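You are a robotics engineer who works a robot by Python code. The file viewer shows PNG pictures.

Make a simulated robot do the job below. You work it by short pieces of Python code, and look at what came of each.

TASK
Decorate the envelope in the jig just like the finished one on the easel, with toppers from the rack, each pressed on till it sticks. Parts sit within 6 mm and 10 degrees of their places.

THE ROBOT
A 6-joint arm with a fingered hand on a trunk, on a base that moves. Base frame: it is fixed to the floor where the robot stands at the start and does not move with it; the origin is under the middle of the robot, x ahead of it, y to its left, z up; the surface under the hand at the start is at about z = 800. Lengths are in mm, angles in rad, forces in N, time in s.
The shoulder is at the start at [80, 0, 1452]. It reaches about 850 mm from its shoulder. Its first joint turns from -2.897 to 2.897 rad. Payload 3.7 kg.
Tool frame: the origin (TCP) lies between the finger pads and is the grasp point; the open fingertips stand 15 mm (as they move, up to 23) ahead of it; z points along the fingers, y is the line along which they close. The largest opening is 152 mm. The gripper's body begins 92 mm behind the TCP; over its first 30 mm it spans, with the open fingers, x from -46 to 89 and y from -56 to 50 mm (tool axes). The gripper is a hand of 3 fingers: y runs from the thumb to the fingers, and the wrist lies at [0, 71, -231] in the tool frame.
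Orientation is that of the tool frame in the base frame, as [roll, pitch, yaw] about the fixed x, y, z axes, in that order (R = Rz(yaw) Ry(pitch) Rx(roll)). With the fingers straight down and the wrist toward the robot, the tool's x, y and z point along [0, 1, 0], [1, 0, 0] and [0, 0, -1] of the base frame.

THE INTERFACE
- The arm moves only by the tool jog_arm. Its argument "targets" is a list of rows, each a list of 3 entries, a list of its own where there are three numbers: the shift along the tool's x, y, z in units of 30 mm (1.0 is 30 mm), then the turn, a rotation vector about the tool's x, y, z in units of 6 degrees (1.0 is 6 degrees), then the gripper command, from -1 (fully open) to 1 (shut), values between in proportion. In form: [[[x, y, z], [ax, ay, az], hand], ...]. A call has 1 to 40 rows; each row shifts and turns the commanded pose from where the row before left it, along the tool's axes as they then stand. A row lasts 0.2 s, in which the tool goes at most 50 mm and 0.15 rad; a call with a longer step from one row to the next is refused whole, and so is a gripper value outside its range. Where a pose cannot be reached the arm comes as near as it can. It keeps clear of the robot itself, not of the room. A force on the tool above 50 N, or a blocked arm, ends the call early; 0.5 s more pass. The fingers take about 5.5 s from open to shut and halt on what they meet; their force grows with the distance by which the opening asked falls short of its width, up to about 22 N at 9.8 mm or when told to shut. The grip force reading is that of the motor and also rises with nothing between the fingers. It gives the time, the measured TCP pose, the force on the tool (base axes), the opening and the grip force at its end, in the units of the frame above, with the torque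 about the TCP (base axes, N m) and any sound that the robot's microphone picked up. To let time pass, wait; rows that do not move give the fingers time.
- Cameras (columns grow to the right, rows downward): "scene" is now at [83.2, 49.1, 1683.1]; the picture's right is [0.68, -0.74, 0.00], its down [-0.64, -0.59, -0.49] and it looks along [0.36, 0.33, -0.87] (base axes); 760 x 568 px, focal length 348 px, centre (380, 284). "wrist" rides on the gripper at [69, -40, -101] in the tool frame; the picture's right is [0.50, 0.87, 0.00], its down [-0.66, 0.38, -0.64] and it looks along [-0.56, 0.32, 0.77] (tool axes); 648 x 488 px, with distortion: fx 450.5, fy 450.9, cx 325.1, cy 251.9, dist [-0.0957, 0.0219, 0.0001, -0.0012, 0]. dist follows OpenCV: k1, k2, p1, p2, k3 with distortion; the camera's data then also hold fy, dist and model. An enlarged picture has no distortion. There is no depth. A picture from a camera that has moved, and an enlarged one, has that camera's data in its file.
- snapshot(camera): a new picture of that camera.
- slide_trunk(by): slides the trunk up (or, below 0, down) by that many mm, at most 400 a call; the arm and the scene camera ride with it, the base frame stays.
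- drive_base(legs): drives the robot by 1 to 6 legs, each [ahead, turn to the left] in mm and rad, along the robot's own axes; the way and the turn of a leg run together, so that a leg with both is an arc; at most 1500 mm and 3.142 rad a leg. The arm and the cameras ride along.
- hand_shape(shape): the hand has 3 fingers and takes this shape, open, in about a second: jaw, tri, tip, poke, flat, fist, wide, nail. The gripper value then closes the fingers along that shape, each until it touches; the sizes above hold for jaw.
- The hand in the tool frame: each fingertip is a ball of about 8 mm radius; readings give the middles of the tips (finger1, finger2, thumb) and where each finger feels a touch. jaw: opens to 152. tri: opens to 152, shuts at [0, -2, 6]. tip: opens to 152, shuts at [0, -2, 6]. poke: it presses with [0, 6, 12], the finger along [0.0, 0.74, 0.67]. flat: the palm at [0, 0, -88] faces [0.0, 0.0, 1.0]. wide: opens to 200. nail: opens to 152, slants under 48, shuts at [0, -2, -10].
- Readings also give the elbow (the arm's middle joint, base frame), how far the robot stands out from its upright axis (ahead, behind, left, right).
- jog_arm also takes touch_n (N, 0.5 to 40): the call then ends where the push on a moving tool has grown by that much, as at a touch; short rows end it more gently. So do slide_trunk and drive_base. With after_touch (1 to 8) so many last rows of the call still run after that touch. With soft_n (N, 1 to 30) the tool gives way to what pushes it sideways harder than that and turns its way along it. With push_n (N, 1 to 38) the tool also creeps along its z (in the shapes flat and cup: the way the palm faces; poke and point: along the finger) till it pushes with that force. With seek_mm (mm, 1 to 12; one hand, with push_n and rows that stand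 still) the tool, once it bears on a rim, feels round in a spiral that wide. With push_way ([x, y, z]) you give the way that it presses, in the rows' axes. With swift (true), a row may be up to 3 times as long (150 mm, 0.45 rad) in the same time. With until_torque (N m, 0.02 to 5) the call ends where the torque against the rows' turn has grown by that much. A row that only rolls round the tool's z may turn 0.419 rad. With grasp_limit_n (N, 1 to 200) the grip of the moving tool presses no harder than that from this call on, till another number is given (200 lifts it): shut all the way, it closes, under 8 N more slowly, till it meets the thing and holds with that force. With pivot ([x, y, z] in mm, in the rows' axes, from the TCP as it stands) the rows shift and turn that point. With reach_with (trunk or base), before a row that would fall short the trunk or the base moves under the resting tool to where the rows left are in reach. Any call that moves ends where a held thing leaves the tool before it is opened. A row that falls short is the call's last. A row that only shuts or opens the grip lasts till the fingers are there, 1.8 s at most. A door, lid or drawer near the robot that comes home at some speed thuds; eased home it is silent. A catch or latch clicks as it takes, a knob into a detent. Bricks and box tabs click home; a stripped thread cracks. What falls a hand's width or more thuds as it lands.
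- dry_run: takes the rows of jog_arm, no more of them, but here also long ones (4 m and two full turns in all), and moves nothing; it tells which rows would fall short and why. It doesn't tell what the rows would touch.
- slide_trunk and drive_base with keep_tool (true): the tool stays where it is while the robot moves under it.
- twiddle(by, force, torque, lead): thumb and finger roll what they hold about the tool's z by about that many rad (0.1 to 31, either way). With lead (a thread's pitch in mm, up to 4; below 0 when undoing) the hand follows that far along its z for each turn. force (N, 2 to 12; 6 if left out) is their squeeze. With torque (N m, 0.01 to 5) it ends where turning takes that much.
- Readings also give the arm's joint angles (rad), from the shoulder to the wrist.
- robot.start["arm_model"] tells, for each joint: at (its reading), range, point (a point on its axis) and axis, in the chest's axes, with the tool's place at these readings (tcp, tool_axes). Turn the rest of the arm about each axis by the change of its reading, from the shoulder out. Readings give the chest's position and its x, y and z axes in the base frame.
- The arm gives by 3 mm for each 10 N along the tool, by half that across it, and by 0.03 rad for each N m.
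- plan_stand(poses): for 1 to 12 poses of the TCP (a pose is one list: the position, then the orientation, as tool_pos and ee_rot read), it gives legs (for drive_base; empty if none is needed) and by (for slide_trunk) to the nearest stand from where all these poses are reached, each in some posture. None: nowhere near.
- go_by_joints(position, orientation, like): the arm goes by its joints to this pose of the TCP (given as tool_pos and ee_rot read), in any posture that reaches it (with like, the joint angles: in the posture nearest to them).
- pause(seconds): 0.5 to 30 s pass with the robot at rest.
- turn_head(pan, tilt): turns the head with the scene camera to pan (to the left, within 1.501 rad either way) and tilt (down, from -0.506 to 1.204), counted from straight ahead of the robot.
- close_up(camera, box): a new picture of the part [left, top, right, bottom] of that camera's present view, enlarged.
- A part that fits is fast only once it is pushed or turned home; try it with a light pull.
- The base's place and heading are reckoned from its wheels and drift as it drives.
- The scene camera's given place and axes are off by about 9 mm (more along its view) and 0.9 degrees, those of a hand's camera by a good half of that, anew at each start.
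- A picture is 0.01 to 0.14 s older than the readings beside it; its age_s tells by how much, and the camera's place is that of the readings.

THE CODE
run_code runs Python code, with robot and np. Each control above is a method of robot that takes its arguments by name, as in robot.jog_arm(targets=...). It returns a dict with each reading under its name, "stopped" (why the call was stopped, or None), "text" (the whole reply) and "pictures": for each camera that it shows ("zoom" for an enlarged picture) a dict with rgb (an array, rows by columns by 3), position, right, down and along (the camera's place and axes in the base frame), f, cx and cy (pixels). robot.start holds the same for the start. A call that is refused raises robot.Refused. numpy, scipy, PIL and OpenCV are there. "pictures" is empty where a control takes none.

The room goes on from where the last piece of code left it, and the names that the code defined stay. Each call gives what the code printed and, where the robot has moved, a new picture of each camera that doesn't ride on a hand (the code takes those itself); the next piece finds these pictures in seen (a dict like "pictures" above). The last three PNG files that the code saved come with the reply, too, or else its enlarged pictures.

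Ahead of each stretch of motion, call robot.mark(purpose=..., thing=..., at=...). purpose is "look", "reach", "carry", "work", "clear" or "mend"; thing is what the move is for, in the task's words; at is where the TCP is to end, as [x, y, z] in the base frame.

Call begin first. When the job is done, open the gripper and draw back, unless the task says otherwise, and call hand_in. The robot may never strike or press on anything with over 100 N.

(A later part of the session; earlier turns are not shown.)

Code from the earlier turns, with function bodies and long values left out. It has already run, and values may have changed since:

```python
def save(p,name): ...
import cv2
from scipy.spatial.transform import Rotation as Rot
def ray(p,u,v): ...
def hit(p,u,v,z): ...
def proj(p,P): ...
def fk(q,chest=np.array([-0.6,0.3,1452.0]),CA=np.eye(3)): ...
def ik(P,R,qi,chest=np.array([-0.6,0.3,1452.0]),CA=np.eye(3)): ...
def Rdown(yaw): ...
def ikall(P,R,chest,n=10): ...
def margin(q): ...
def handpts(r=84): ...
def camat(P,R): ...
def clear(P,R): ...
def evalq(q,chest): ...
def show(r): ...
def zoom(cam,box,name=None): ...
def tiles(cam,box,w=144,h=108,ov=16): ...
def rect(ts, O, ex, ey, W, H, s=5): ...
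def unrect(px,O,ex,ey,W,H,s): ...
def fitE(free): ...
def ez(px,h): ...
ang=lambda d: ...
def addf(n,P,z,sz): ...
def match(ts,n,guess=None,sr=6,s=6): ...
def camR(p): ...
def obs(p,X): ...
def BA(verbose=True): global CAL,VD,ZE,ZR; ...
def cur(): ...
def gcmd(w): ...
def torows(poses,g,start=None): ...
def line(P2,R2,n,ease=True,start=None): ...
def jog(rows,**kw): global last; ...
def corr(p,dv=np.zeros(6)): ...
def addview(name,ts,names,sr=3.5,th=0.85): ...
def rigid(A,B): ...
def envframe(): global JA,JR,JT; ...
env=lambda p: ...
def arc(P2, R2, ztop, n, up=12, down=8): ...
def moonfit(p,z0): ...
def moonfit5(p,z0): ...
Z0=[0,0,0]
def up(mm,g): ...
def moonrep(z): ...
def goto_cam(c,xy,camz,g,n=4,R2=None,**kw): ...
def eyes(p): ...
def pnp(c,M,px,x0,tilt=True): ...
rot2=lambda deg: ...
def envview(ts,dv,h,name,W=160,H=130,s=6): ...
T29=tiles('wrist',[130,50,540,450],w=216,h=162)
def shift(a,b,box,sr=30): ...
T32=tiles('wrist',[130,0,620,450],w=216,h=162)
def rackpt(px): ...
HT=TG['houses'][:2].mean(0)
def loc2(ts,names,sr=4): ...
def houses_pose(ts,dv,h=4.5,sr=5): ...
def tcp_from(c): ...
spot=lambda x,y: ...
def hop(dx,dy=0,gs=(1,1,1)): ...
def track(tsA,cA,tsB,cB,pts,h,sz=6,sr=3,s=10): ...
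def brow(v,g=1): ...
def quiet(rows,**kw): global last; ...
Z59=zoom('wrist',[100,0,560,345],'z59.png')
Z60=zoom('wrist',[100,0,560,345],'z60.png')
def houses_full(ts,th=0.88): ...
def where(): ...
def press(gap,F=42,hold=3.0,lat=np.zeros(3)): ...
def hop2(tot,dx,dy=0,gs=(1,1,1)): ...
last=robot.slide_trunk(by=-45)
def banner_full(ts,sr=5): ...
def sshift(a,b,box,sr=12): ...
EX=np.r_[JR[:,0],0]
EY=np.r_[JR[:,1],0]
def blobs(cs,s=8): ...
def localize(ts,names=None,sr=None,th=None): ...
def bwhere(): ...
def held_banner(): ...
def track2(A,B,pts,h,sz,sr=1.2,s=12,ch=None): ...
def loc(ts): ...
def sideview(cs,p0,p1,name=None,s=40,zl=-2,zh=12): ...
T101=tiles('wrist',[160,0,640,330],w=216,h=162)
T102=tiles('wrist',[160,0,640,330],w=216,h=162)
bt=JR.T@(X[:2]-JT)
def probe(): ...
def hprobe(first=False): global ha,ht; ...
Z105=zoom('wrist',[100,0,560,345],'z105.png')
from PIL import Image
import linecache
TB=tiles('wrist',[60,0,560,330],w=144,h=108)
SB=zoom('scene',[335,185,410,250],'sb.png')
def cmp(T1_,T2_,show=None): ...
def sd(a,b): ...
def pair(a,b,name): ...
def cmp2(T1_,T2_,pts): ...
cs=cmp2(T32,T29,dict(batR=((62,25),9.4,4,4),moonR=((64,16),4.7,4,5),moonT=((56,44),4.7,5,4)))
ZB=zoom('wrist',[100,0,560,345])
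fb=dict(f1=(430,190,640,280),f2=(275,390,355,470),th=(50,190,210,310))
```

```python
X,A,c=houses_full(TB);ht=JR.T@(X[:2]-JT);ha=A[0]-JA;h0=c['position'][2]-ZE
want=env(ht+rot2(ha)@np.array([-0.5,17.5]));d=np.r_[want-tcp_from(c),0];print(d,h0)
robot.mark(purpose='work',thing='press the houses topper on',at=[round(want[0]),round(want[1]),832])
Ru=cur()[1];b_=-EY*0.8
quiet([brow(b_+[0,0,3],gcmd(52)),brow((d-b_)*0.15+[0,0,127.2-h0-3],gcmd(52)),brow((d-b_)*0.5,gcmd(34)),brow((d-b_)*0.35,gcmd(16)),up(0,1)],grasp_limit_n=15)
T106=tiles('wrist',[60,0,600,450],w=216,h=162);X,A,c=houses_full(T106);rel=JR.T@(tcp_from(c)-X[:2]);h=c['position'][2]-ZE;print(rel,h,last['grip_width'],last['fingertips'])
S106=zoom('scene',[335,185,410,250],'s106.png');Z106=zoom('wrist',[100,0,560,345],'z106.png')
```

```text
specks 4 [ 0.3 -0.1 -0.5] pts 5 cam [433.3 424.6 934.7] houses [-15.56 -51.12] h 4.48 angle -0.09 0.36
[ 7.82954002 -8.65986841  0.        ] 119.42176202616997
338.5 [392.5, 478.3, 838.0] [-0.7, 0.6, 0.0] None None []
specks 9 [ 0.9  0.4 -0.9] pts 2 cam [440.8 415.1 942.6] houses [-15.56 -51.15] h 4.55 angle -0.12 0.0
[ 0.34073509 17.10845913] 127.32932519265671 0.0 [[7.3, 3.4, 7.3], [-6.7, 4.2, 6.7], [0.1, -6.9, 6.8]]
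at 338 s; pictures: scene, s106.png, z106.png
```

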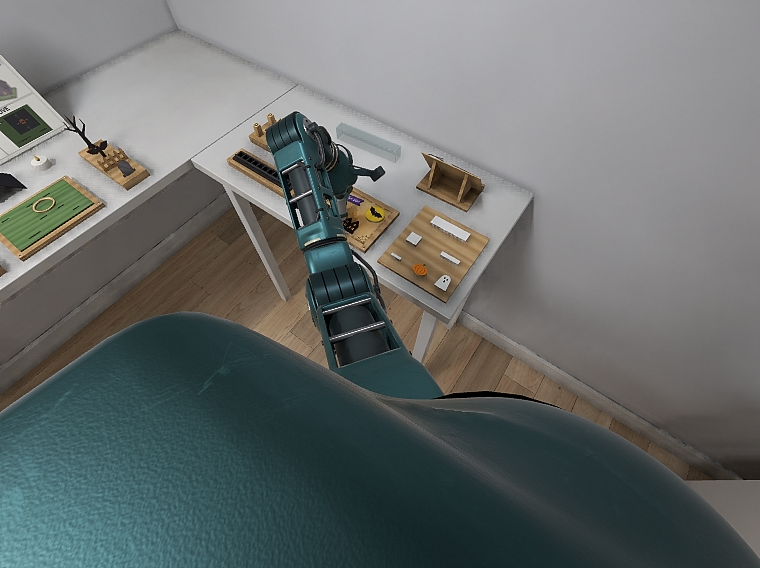

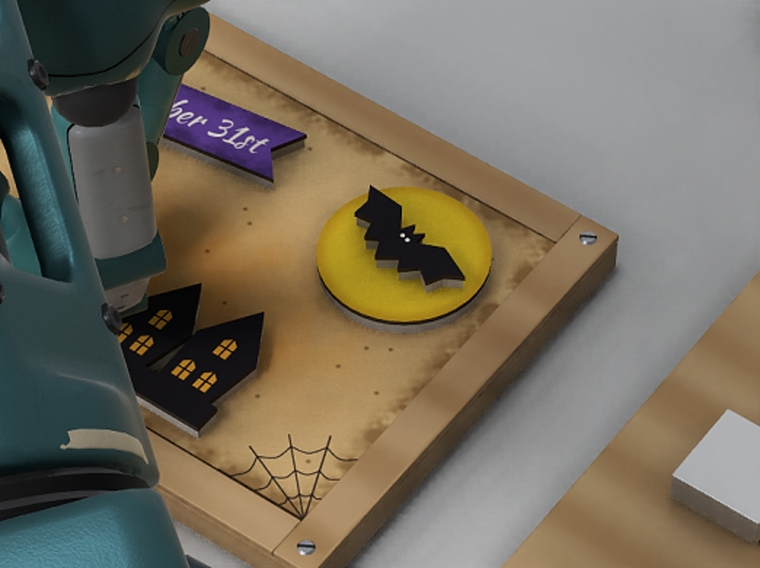

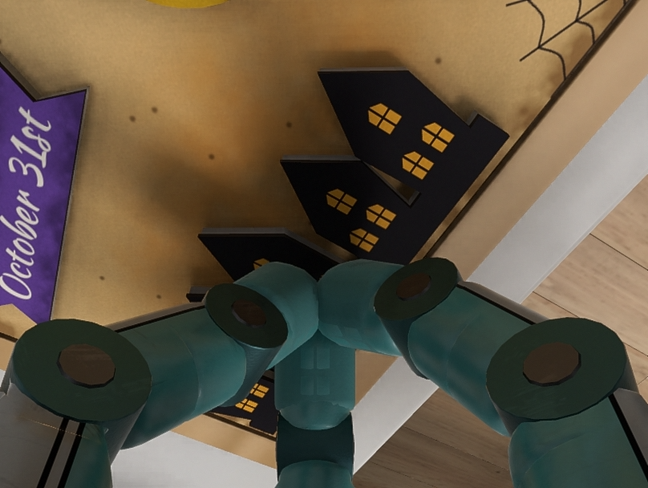

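```python
Ru=cur()[1]
tot=press(h-122.0,F=32,hold=3.6,lat=-EX*0.8)
print(last.get('touch'),last['wrist_torque'],last.get('sound'))
S107=zoom('scene',[335,185,410,250],'s107.png')
print('SB->106',sd(SB,S106));print('106->107',sd(S106,S107))
```

```text
340.8 [390.5, 479.2, 831.8] [0.1, -0.6, 21.5] [0.33, -0.48, 22.58] None []
344.9 [390.5, 479.1, 831.8] [0.4, 0.8, 30.6] [0.17, 0.76, 31.09] None []
[None, [-1.8, 3.4, 9.7], [1.6, -4.2, 9.7]] [-0.03, 0.0, -0.03] None
SB->106 {'bat': [0.02, -0.13], 'web': [-0.05, -0.09], 'h5': [0.01, 0.2], 'banner': [0.11, -0.05]}
106->107 {'bat': [0.11, 1.52], 'web': [0.78, -0.47], 'h5': [1.02, 0.87], 'banner': [1.0, 2.55]}
at 345 s; pictures: scene, s107.png
```

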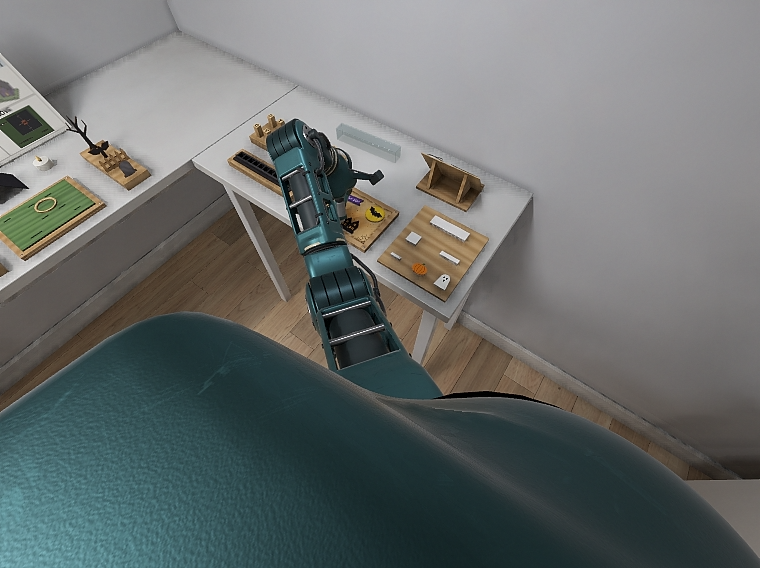

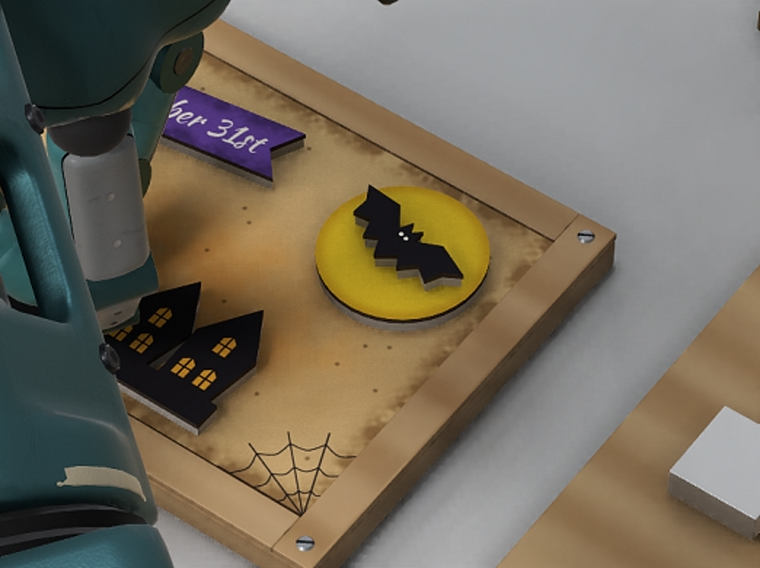

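```python
w=env(ht+[-10.3,12]);robot.mark(purpose='work',thing='check the houses topper with a light pull',at=[round(w[0]),round(w[1]),831])
g=gcmd(52)
quiet(hop2(tot,-10.3-(rel[0]-0.8),9.8-rel[1],(gcmd(20),gcmd(36),gcmd(48)))+[up(0,g)])
T108=tiles('wrist',[60,0,560,330],w=216,h=162);X,A,c=houses_full(T108);rel=JR.T@(tcp_from(c)-X[:2]);h=c['position'][2]-ZE;print(rel,h,last['grip_width'],last['fingertips'])
S108=zoom('scene',[335,185,410,250],'s108.png');print('SB->108',sd(SB,S108))
```

```text
347.4 [382.8, 489.1, 836.5] [-0.1, 0.4, 0.6] None None []
specks 4 [-0.   1.   0.2] pts 5 cam [432.8 425.4 941.7] houses [-15.39 -51.08] h 4.86 angle -0.01 0.18
[-11.18646175  10.63971383] 126.43358559376475 52.2 [[28.9, 17.1, 6.2], [-29.9, 17.3, 5.6], [-0.1, -33.1, 6.0]]
SB->108 {'bat': [-0.18, 0.03], 'web': [-0.18, -0.03], 'h5': [-0.14, 0.2], 'banner': [-0.15, 0.04]}
at 347 s; pictures: scene, s108.png
```

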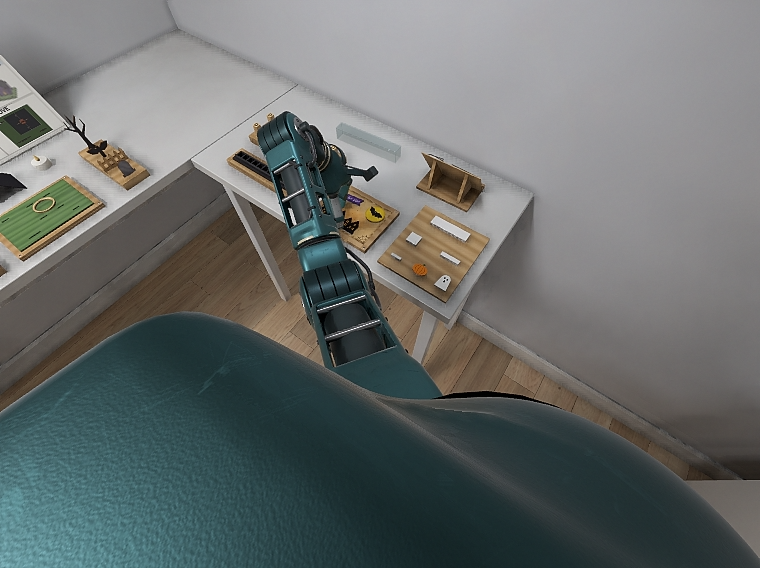

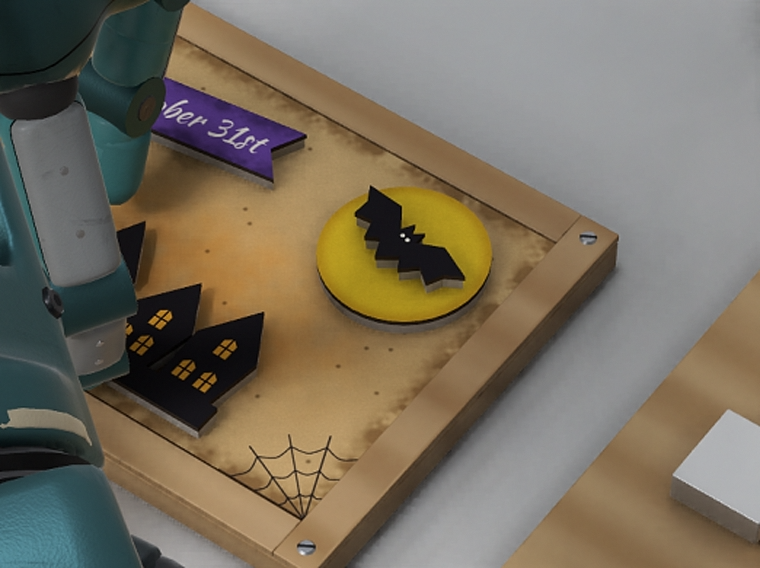

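```python
Ru=cur()[1];ht=np.array([-15.5,-51.1]);ha=-0.08
def hp():
    ts=tiles('wrist',[60,0,560,330],w=216,h=162);S=zoom('scene',[335,185,410,250])
    X,A,c=houses_full(ts);rel=JR.T@(tcp_from(c)-X[:2]);h=c['position'][2]-ZE;e=sd(S108,S)
    print('   rel',rel.round(1),'h',round(h,1),e,last.get('touch'));return rel,h,e,ts,S
dz=119.6-h
quiet([brow(EX*0.6+[0,0,dz*0.5],g),brow([0,0,dz*0.4],g),brow(EY*0.5+[0,0,dz*0.1],g),brow(EY*0.8,g),brow(EY*0.7,g)]+[brow(Z0,g)]*4)
rel,h,e,T109,S109=hp()
```

```text
349.3 [383.4, 487.8, 830.6] [0.4, -0.4, 0.0] [-0.13, 0.06, -0.2] None []
specks 4 [ 0.6 -0.4 -0.5] pts 5 cam [432.7 424.8 934.7] houses [-15.49 -51.12] h 4.67 angle -0.09 0.16
   rel [-10.6  10.5] h 119.4 {'bat': [0.09, -0.01], 'web': [0.06, -0.0], 'h5': [0.09, -0.03], 'banner': [0.03, 0.01]} None
at 349 s; pictures: scene, 1142_zoom.png, 1143_zoom.png, 1144_zoom.png
```

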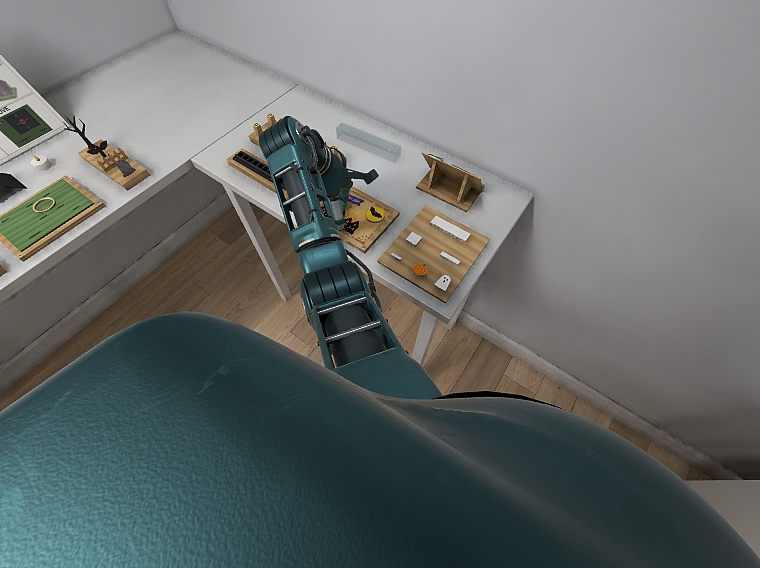

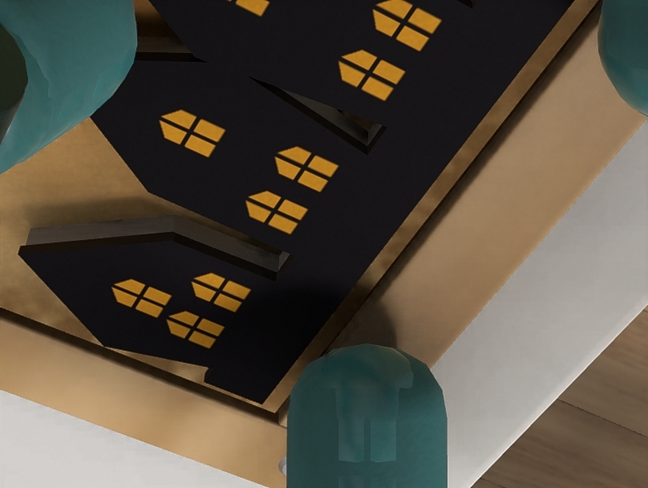

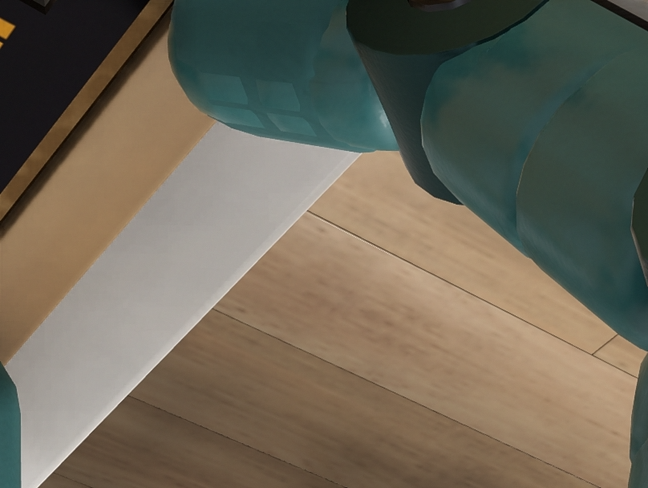

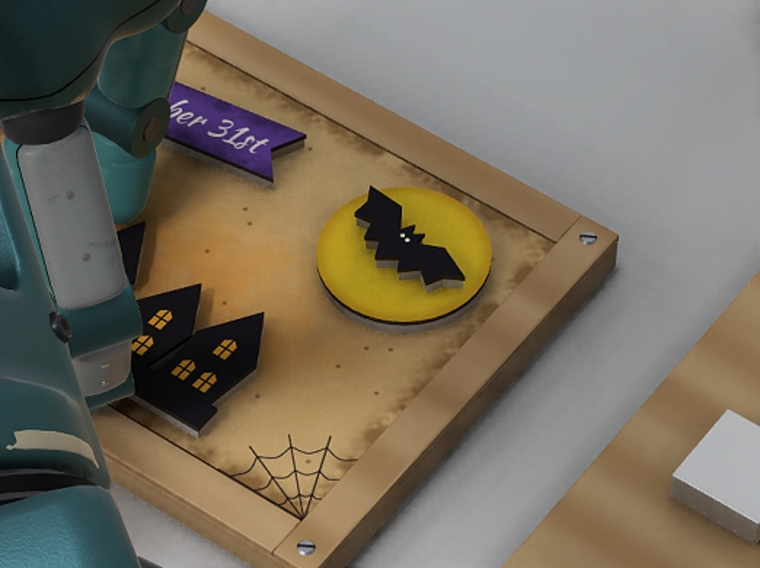

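```python
for st in (1.9,0.7,0.6,0.6):
    quiet([brow(EY*st/2,g)]*2+[brow(Z0,g)]*4)
    rel,h,e,T110,S110=hp();F=-np.dot(last['mean force'],EY)
    if F>0.65 or np.linalg.norm(np.subtract(e['h5'],e['web']))>0.8: break
save(S110,'s110.png')
```

```text
350.6 [386.0, 487.7, 829.5] [0.3, -0.3, 0.1] [-0.09, -0.08, -0.24] None []
specks 4 [ 0.4 -0.9  0.4] pts 5 cam [434.9 424.9 934.5] houses [-15.41 -51.12] h 4.87 angle -0.06 0.18
   rel [-10.4  12.7] h 119.2 {'bat': [0.07, -0.01], 'web': [0.05, -0.0], 'h5': [0.06, -0.03], 'banner': [0.05, -0.01]} None
351.9 [385.3, 489.8, 831.3] [0.0, -0.4, 0.4] [-0.02, -0.2, -0.25] None []
specks 4 [1.1 0.7 0.1] pts 5 cam [435.8 425.7 935.2] houses [-15.41 -51.11] h 4.85 angle -0.03 0.17
   rel [-11.1  13.7] h 119.9 {'bat': [0.11, -0.02], 'web': [0.07, -0.0], 'h5': [0.1, -0.04], 'banner': [0.07, -0.03]} None
353.3 [387.4, 487.5, 830.8] [-0.9, -0.9, -0.1] [-0.5, 0.22, 0.0] None []
specks 4 [ 1.2 -0.1  0.3] pts 5 cam [436.2 425.3 935.2] houses [-15.48 -51.12] h 4.76 angle -0.1 0.21
   rel [-10.6  14. ] h 119.9 {'bat': [0.28, -0.18], 'web': [0.22, -0.18], 'h5': [0.13, -0.11], 'banner': [0.28, -0.16]} None
354.6 [387.6, 487.7, 830.7] [-2.4, -0.4, 0.6] [-2.46, -0.24, 0.26] None []
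specks 4 [ 1.3 -0.1  0.4] pts 5 cam [436.6 425.5 935. ] houses [-15.48 -51.12] h 4.75 angle -0.12 0.19
   rel [-10.6  14.3] h 119.7 {'bat': [0.28, -0.17], 'web': [0.11, -0.38], 'h5': [0.02, -0.14], 'banner': [0.34, -0.09]} [[32.3, 13.5, 14.4], [-30.1, 13.1, 14.7], None]
at 355 s; pictures: scene, s110.png
```

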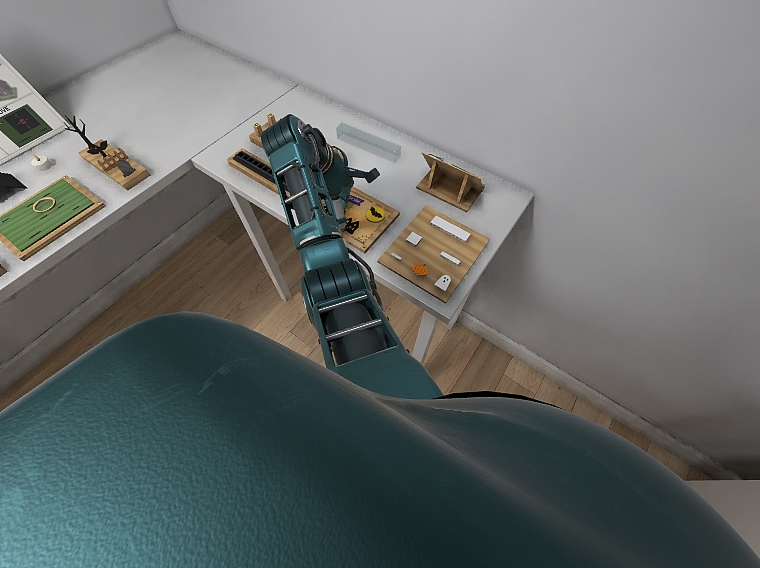

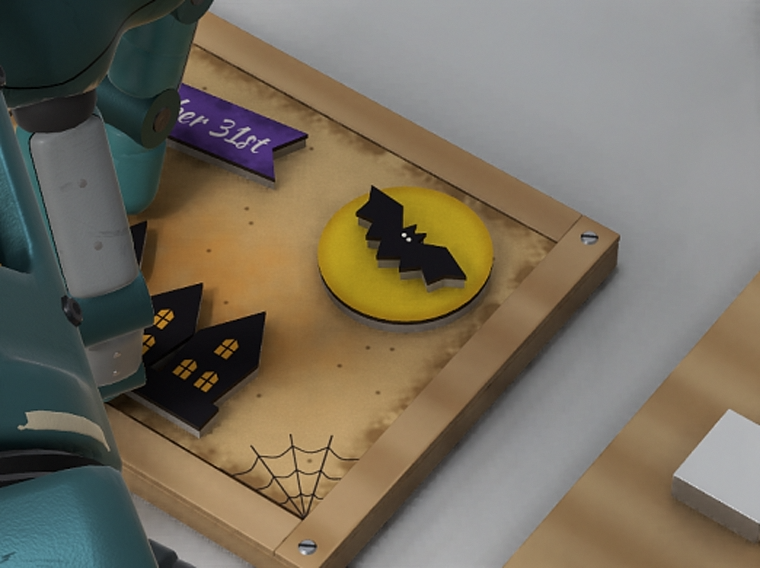

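```python
quiet([brow(-EY*0.2,g),brow(-EY*0.2+[0,0,0.2],g),brow([0,0,0.2],g)]+[brow(Z0,g)]*4)
rel,h,e,T111,S111=hp();F=-np.dot(last['mean force'],EY);save(S111,'s111.png')
```

```text
356.1 [387.1, 489.2, 831.0] [-0.2, 0.4, -0.3] [-0.07, 0.09, -0.01] None []
specks 4 [ 1.3 -0.1 -1.4] pts 5 cam [436.5 424.9 935.7] houses [-15.51 -49.39] h 4.42 angle 0.47 0.28
   rel [-10.   12.4] h 120.5 {'bat': [0.19, -0.06], 'web': [0.17, -0.0], 'h5': [5.16, -5.86], 'banner': [0.2, -0.11]} None
at 356 s; pictures: scene, s111.png
```

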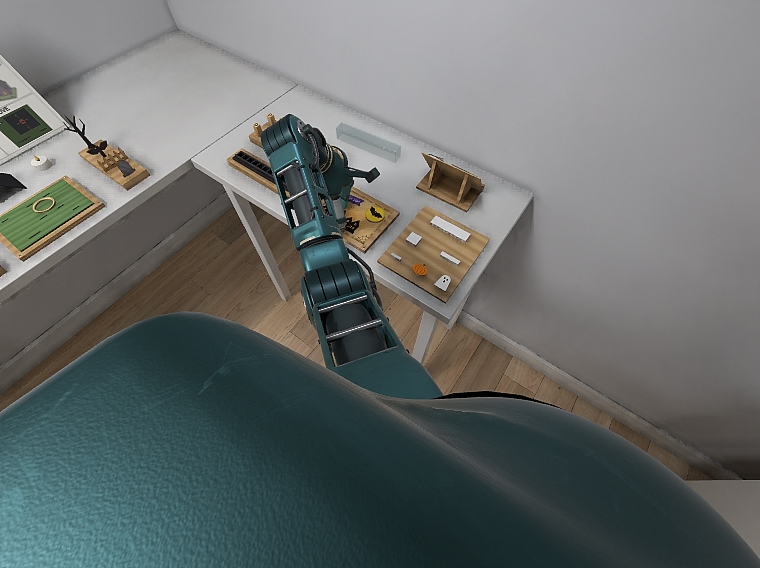

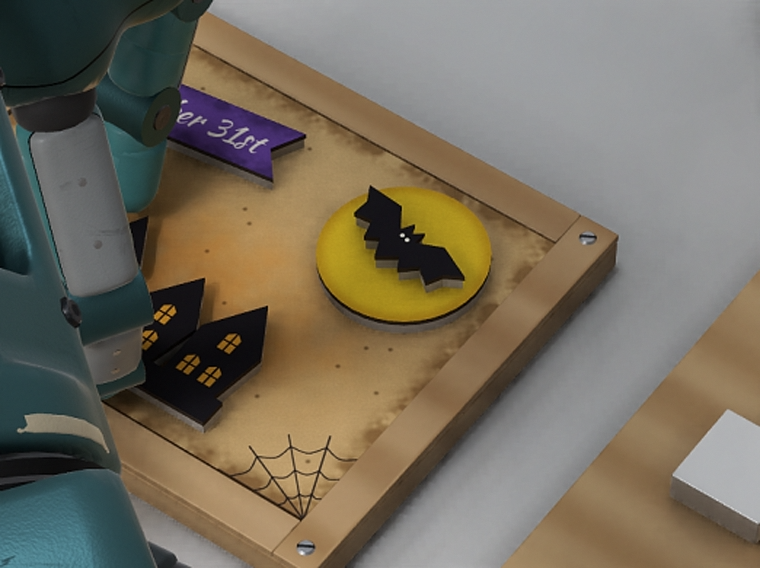

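```python
X,A,c=houses_full(T111);ht=JR.T@(X[:2]-JT);ha=A[0]-JA
d=np.r_[env(ht+rot2(ha)@np.array([-11.4,9.0]))-tcp_from(c),ZE+118.8-c['position'][2]];print(d)
w=env(HT+[-11.4,9.0]);robot.mark(purpose='mend',thing='houses topper: lift clear and set it down again',at=[round(w[0]),round(w[1]),832])
g=gcmd(32);Ru=cur()[1]
quiet([brow(d*[0.6,0.6,0.3],gcmd(52)),brow(d*[0.4,0.4,0.7],gcmd(52)),brow(Z0,g),brow(Z0,g)],grasp_limit_n=3);print(last.get('touch'),last['finger_force'],last['grip_width'])
T112=tiles('wrist',[0,0,600,450],w=216,h=162)
X,A,c=houses_full(T112);print(JR.T@(tcp_from(c)-X[:2]),c['position'][2]-ZE)
Z112=zoom('wrist',[100,0,560,345],'z112.png')
```

```text
specks 4 [ 1.3 -0.1 -1.4] pts 5 cam [436.5 424.9 935.7] houses [-15.51 -49.39] h 4.42 angle 0.47 0.28
[-3.65240624  0.91906074 -1.66060307]
357.9 [383.0, 490.2, 831.1] [-1.0, -0.8, 0.8] [-1.08, -0.57, 0.4] None []
[[23.1, 8.0, 14.3], [-23.1, 8.4, 15.2], [-2.2, -29.3, 15.3]] 2.7 35.5
specks 6 [ 1.3 -0.2 -0.4] pts 5 cam [432.3 426.3 934.8] houses [-16.26 -49.91] h 4.74 angle 0.02 0.33
[-11.22923876   9.00090878] 119.51386501093214
at 358 s; pictures: scene, z112.png
```

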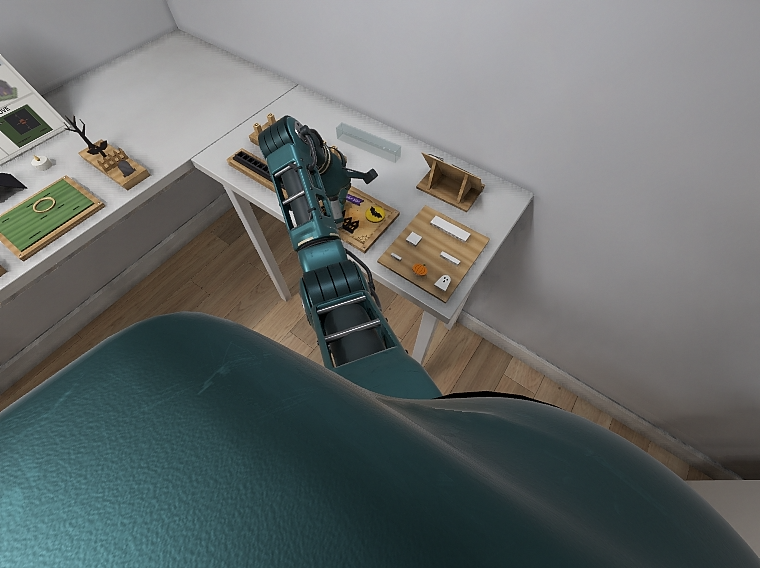

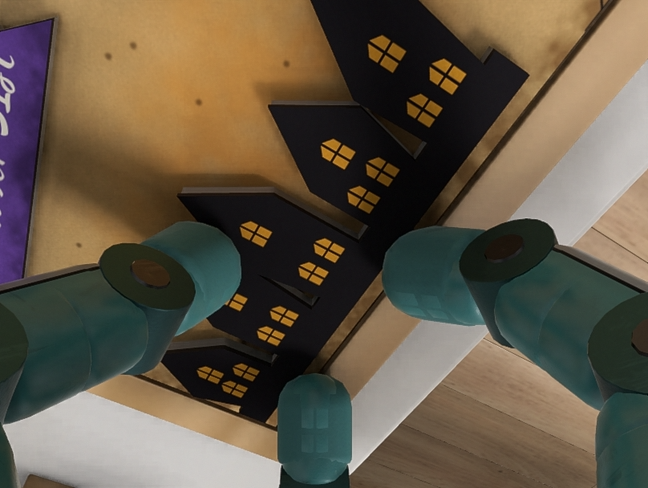

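```python
r_=robot.pause(seconds=1.5);print(r_.get('mean force'),r_['wrist_force'],r_['finger_force'],r_.get('touch'))
S112=zoom('scene',[335,185,410,250],'s112.png');print(sd(S111,S112))
```

```text
[-1.43, -0.72, 0.94] [-1.2, -0.1, 0.4] 3.3 [[22.7, 8.3, 16.2], [-23.2, 7.8, 14.8], [-0.7, -29.0, 14.7]]
{'bat': [-0.79, -0.45], 'web': [-0.79, -0.64], 'h5': [-4.91, 0.21], 'banner': [-0.77, -0.28]}
at 359 s; pictures: scene, s112.png
```

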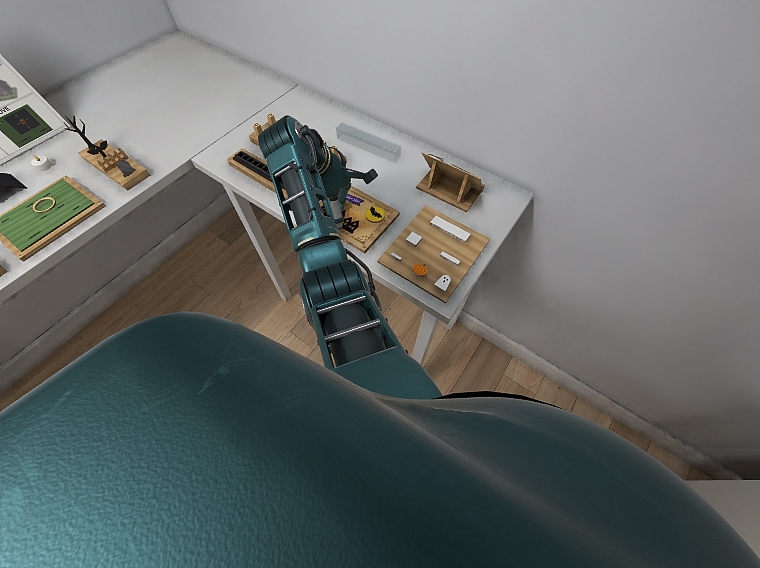

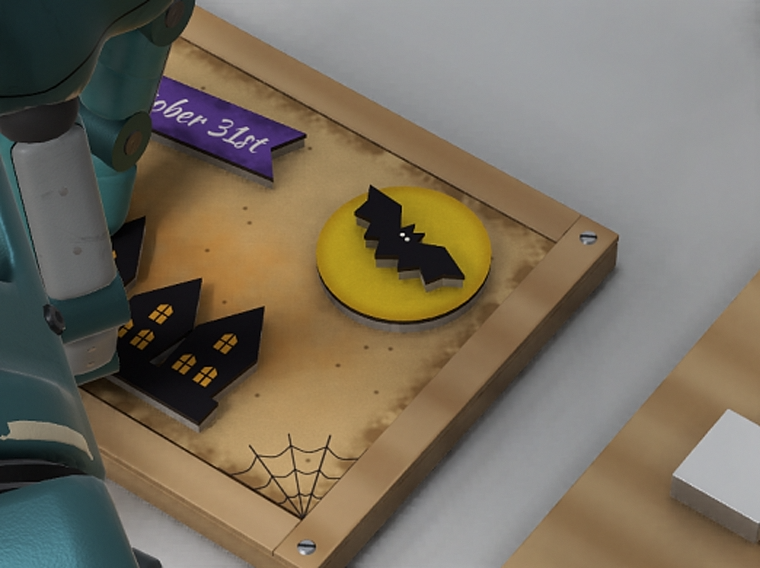

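```python
quiet([brow(-EY*0.5+[0,-0.15,0],g),brow(-EY*0.4+[0,0,0.3],g),brow(-EY*0.2+[0,0,0.5],g),brow([0,0,0.5],g)]+[brow(Z0,g)]*5);print(last.get('touch'),last['finger_force'])
S113=zoom('scene',[335,185,410,250],'s113.png');print(sd(S112,S113))
T113=tiles('wrist',[0,0,600,450],w=216,h=162)
X,A,c=houses_full(T113);print(JR.T@(tcp_from(c)-X[:2]),c['position'][2]-ZE)
```

```text
361.3 [384.1, 491.0, 830.6] [0.2, -0.1, -0.1] [-0.17, -0.4, 0.42] None []
[[22.8, 8.1, 14.8], [-23.1, 8.0, 15.4], [-1.9, -29.2, 15.4]] 3.1
{'bat': [-2.29, -0.2], 'web': [-2.75, -0.52], 'h5': [-2.41, -0.76], 'banner': [-1.84, -0.55]}
specks 6 [ 1.1 -0.5 -0.2] pts 5 cam [432.  426.2 934.9] houses [-16.26 -49.9 ] h 4.75 angle 0.04 0.3
[-11.18582373   8.64256012] 119.59205188603835
at 361 s; pictures: scene, s113.png
```

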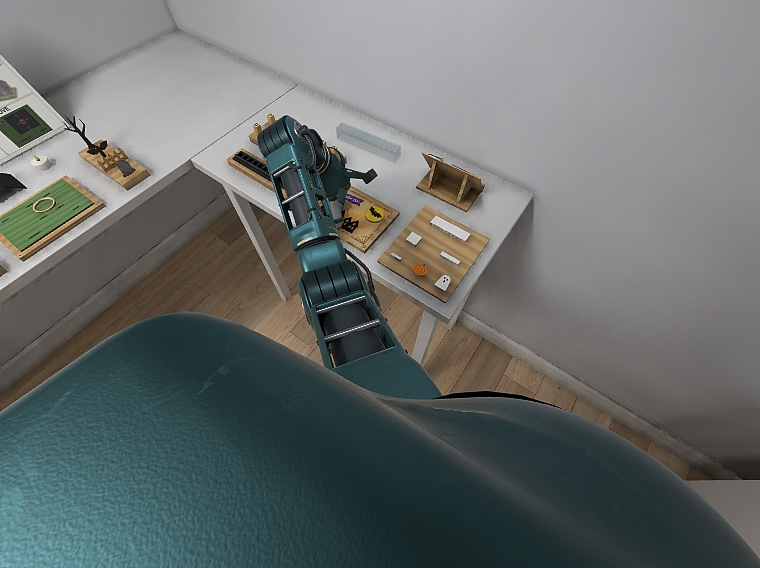

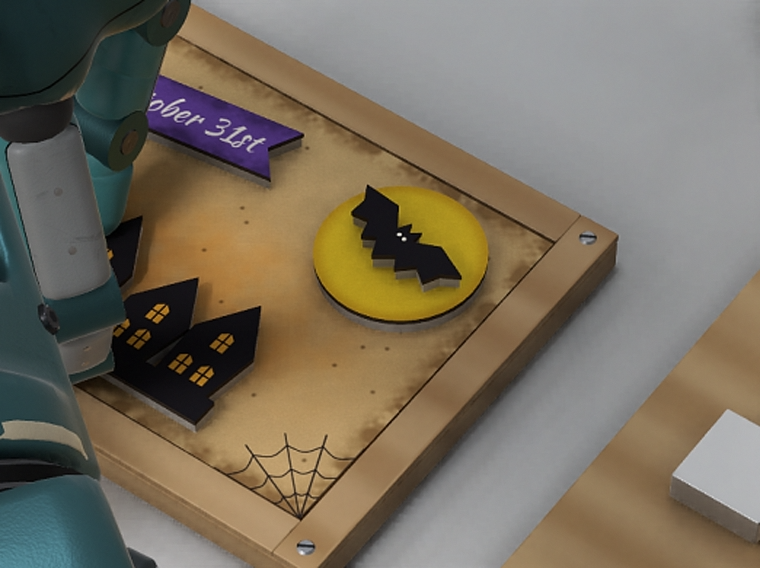

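```python
quiet([brow(-EY*0.15+[0,0,0.4],g),brow(-EY*0.15+[0,0,0.4],g),brow([0,0,0.3],g)]+[brow(Z0,g)]*6);print(last.get('touch'),last['finger_force'])
S114=zoom('scene',[335,185,410,250],'s114.png');print(sd(S113,S114))
T114=tiles('wrist',[0,0,600,450],w=216,h=162)
X,A,c=houses_full(T114);print(JR.T@(tcp_from(c)-X[:2]),c['position'][2]-ZE)
```

```text
363.2 [381.8, 489.7, 829.0] [0.2, 0.0, 1.2] [-0.15, 0.8, 0.35] None []
[[22.7, 7.7, 15.4], [-22.8, 7.6, 14.2], [0.0, -29.0, 17.0]] 2.7
{'bat': [2.52, 1.47], 'web': [3.05, 1.82], 'h5': [2.71, 2.12], 'banner': [1.85, 1.68]}
specks 6 [ 0.6 -0.3  0.1] pts 5 cam [431.9 426.  934.8] houses [-16.24 -49.9 ] h 4.76 angle 0.03 0.27
[-11.00440922   8.45107046] 119.55649771959543
at 363 s; pictures: scene, s114.png
```

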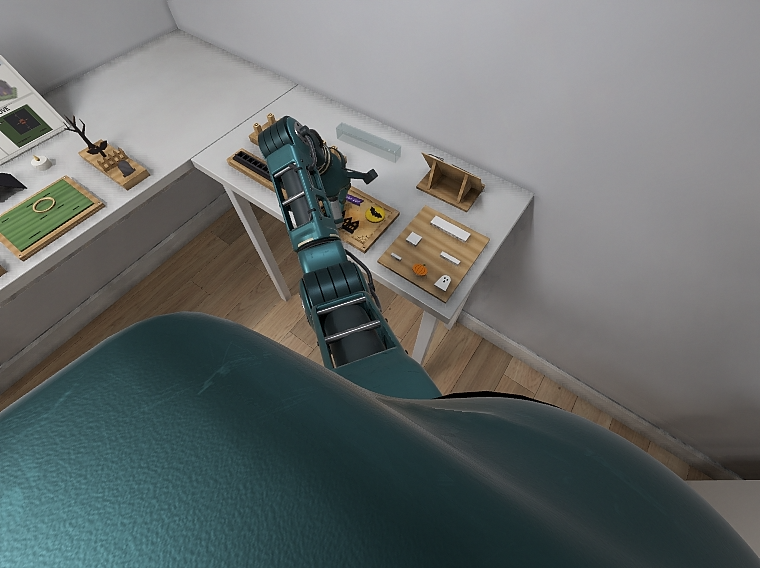

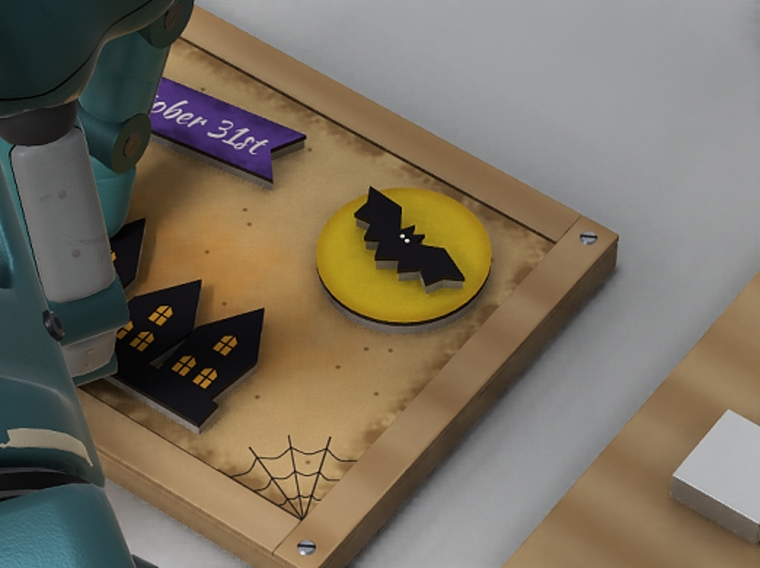

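```python
quiet([brow(-EX*0.2+[0,0,0.35],g),brow(-EX*0.1+[0,0,0.35],g),brow([0,0,0.3],g)]+[brow(Z0,g)]*6);print(last.get('touch'),last['finger_force'])
S115=zoom('scene',[335,185,410,250],'s115.png');print(sd(S114,S115))
T115=tiles('wrist',[0,0,600,450],w=216,h=162)
X,A,c=houses_full(T115);print(JR.T@(tcp_from(c)-X[:2]),c['position'][2]-ZE)
```

```text
365.1 [383.2, 489.7, 833.4] [-0.1, 0.3, -0.2] [-0.11, 0.12, 0.08] None []
[[22.4, 7.4, 15.2], [-22.3, 7.0, 15.6], [-0.8, -30.9, 16.0]] 3.0
{'bat': [-0.13, 0.02], 'web': [-0.09, -0.0], 'h5': [-1.8, -6.12], 'banner': [-0.04, -0.08]}
specks 6 [ 1.7 -0.1  0.4] pts 5 cam [432.4 426.2 937.2] houses [-16.7  -49.55] h 7.21 angle -0.49 1.0
[-10.7306603    8.68606617] 121.9054053608453
at 365 s; pictures: scene, s115.png
```

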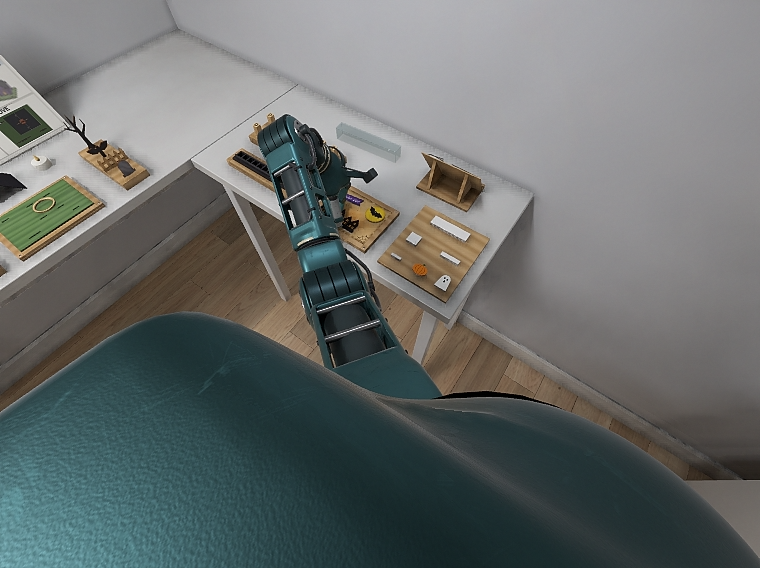

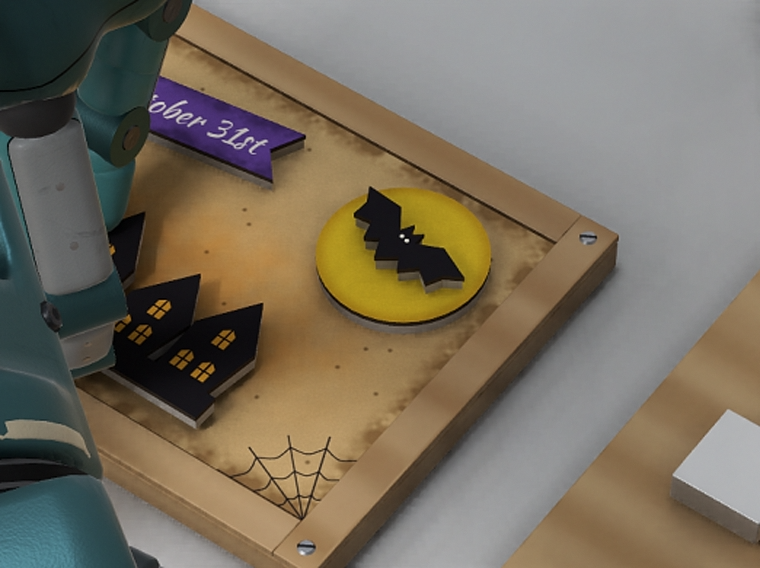

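```python
for a,b in [('e1r.png','p1.png'),('k1.png','p2.png'),('side.png','p3.png')]: Image.open(a).save(b)
```

```text
at 365 s; pictures: p1.png, p2.png, p3.png
```

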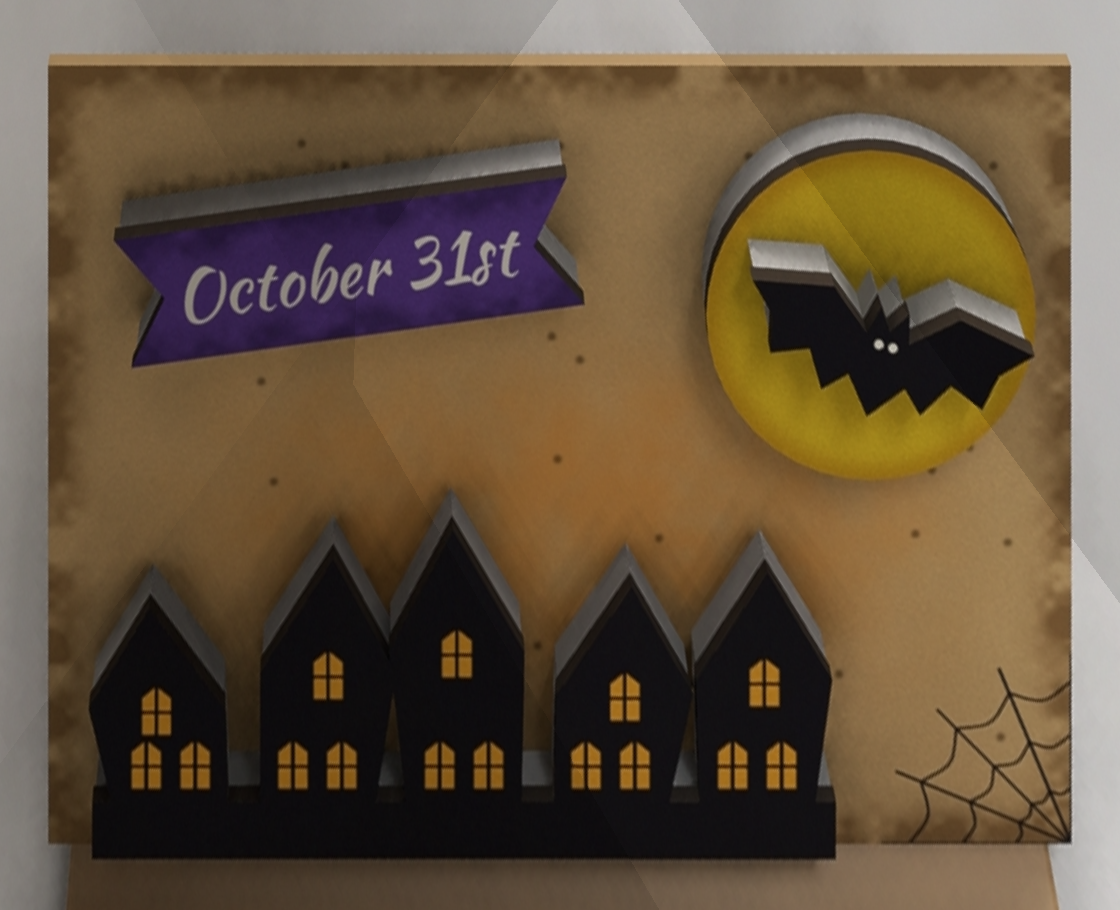

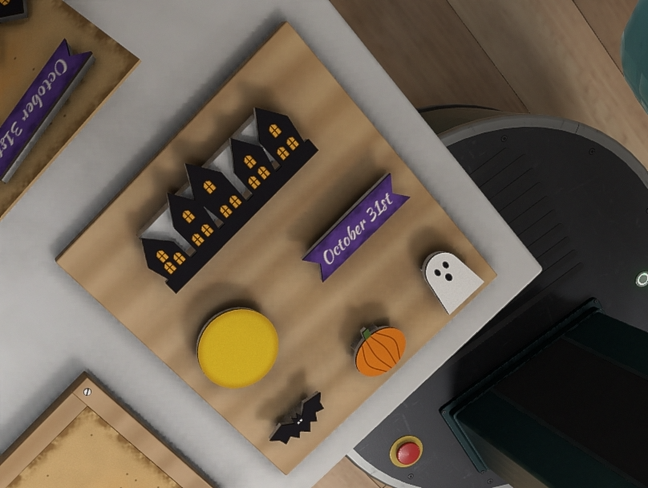

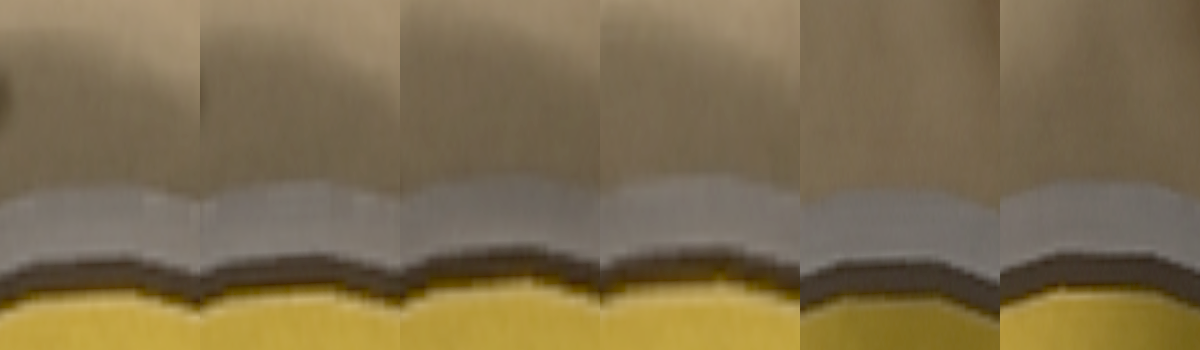

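```python
P,R=cur();now=JR.T@(X[:2]-JT);d=JR@(HT+[-0.3,-0.6]-now);print(d)
R2=Rot.from_euler('z',0.3,degrees=True).as_matrix()@R
poses=[(P+np.r_[d*a,z],R if a<0.5 else R2) for a,z in [(0.1,5),(0.3,15),(0.5,27),(0.8,33),(1,27),(1,16),(1,7),(1,2.5),(1,0.8)]]
quiet(torows(poses,gcmd(32)));print(last.get('touch'))
T116=tiles('wrist',[0,0,600,450],w=216,h=162);ht=HT.copy()
X,A,c=houses_full(T116);print(JR.T@(tcp_from(c)-X[:2]),c['position'][2]-ZE)
S116=zoom('scene',[335,185,410,250],'s116.png');print(sd(S115,S116))
```

```text
[-1.43121196 -2.69738469]
367.2 [381.8, 487.1, 832.5] [0.1, 0.6, 0.6] None None []
[[21.9, 6.6, 15.5], [-21.3, 6.9, 14.9], [-0.2, -30.1, 16.4]]
specks 6 [ 0.9  1.2 -0.1] pts 5 cam [431.3 423.4 936.7] houses [-14.2  -50.83] h 6.99 angle -0.32 1.1
[-10.59516428   8.51928876] 121.4405070088228
{'bat': [-0.04, 0.02], 'web': [-0.02, 0.0], 'h5': [4.46, 8.0], 'banner': [-0.05, 0.04]}
at 367 s; pictures: scene, s116.png
```

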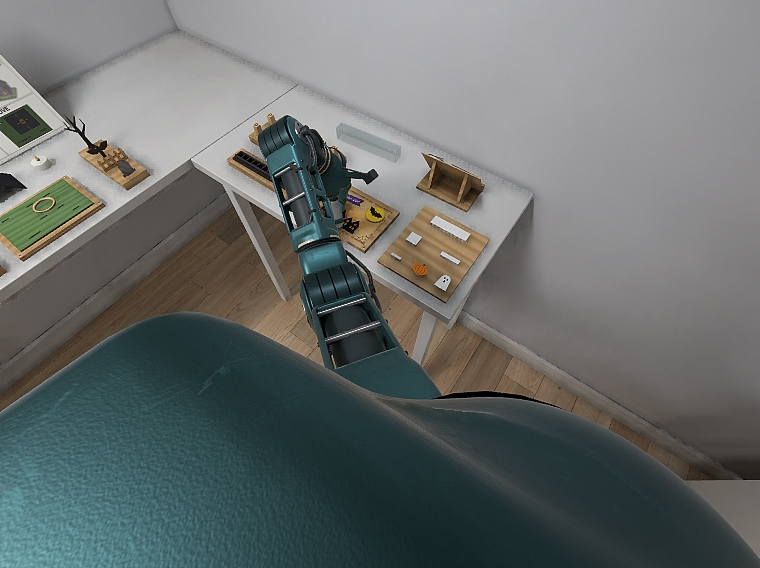

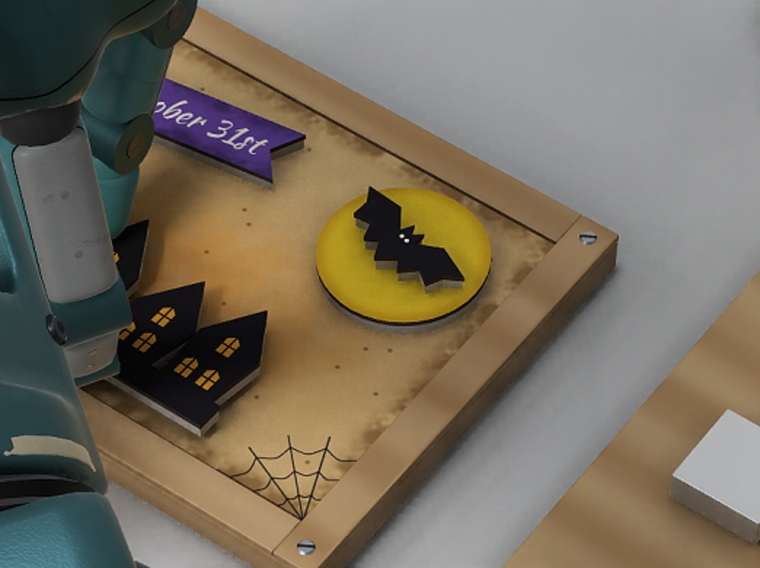

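```python
g=gcmd(52);quiet([up(0,g)]+[up(0,g)]*2)
T117=tiles('wrist',[60,0,560,330],w=216,h=162)
X,A,c=houses_full(T117);ht=JR.T@(X[:2]-JT);ha=A[0]-JA;rel=JR.T@(tcp_from(c)-X[:2]);h=c['position'][2]-ZE;print(rel,h,np.degrees(last['ee_rot'][2])-JA)
S117=zoom('scene',[335,185,410,250],'s117.png');print(sd(S116,S117))
```

```text
368.6 [381.9, 487.2, 832.8] [-0.3, -0.6, 0.2] [-0.02, 0.0, -0.12] None []
specks 4 [ 0.7  1.2 -0.1] pts 5 cam [431.4 423.6 937. ] houses [-14.54 -51.17] h 4.79 angle -0.48 0.21
[-10.38166484   8.98257905] 121.69958619605893 0.07368108694738851
{'bat': [0.02, -0.0], 'web': [0.03, -0.0], 'h5': [-1.28, 5.88], 'banner': [0.1, -0.04]}
at 369 s; pictures: scene, s117.png
```

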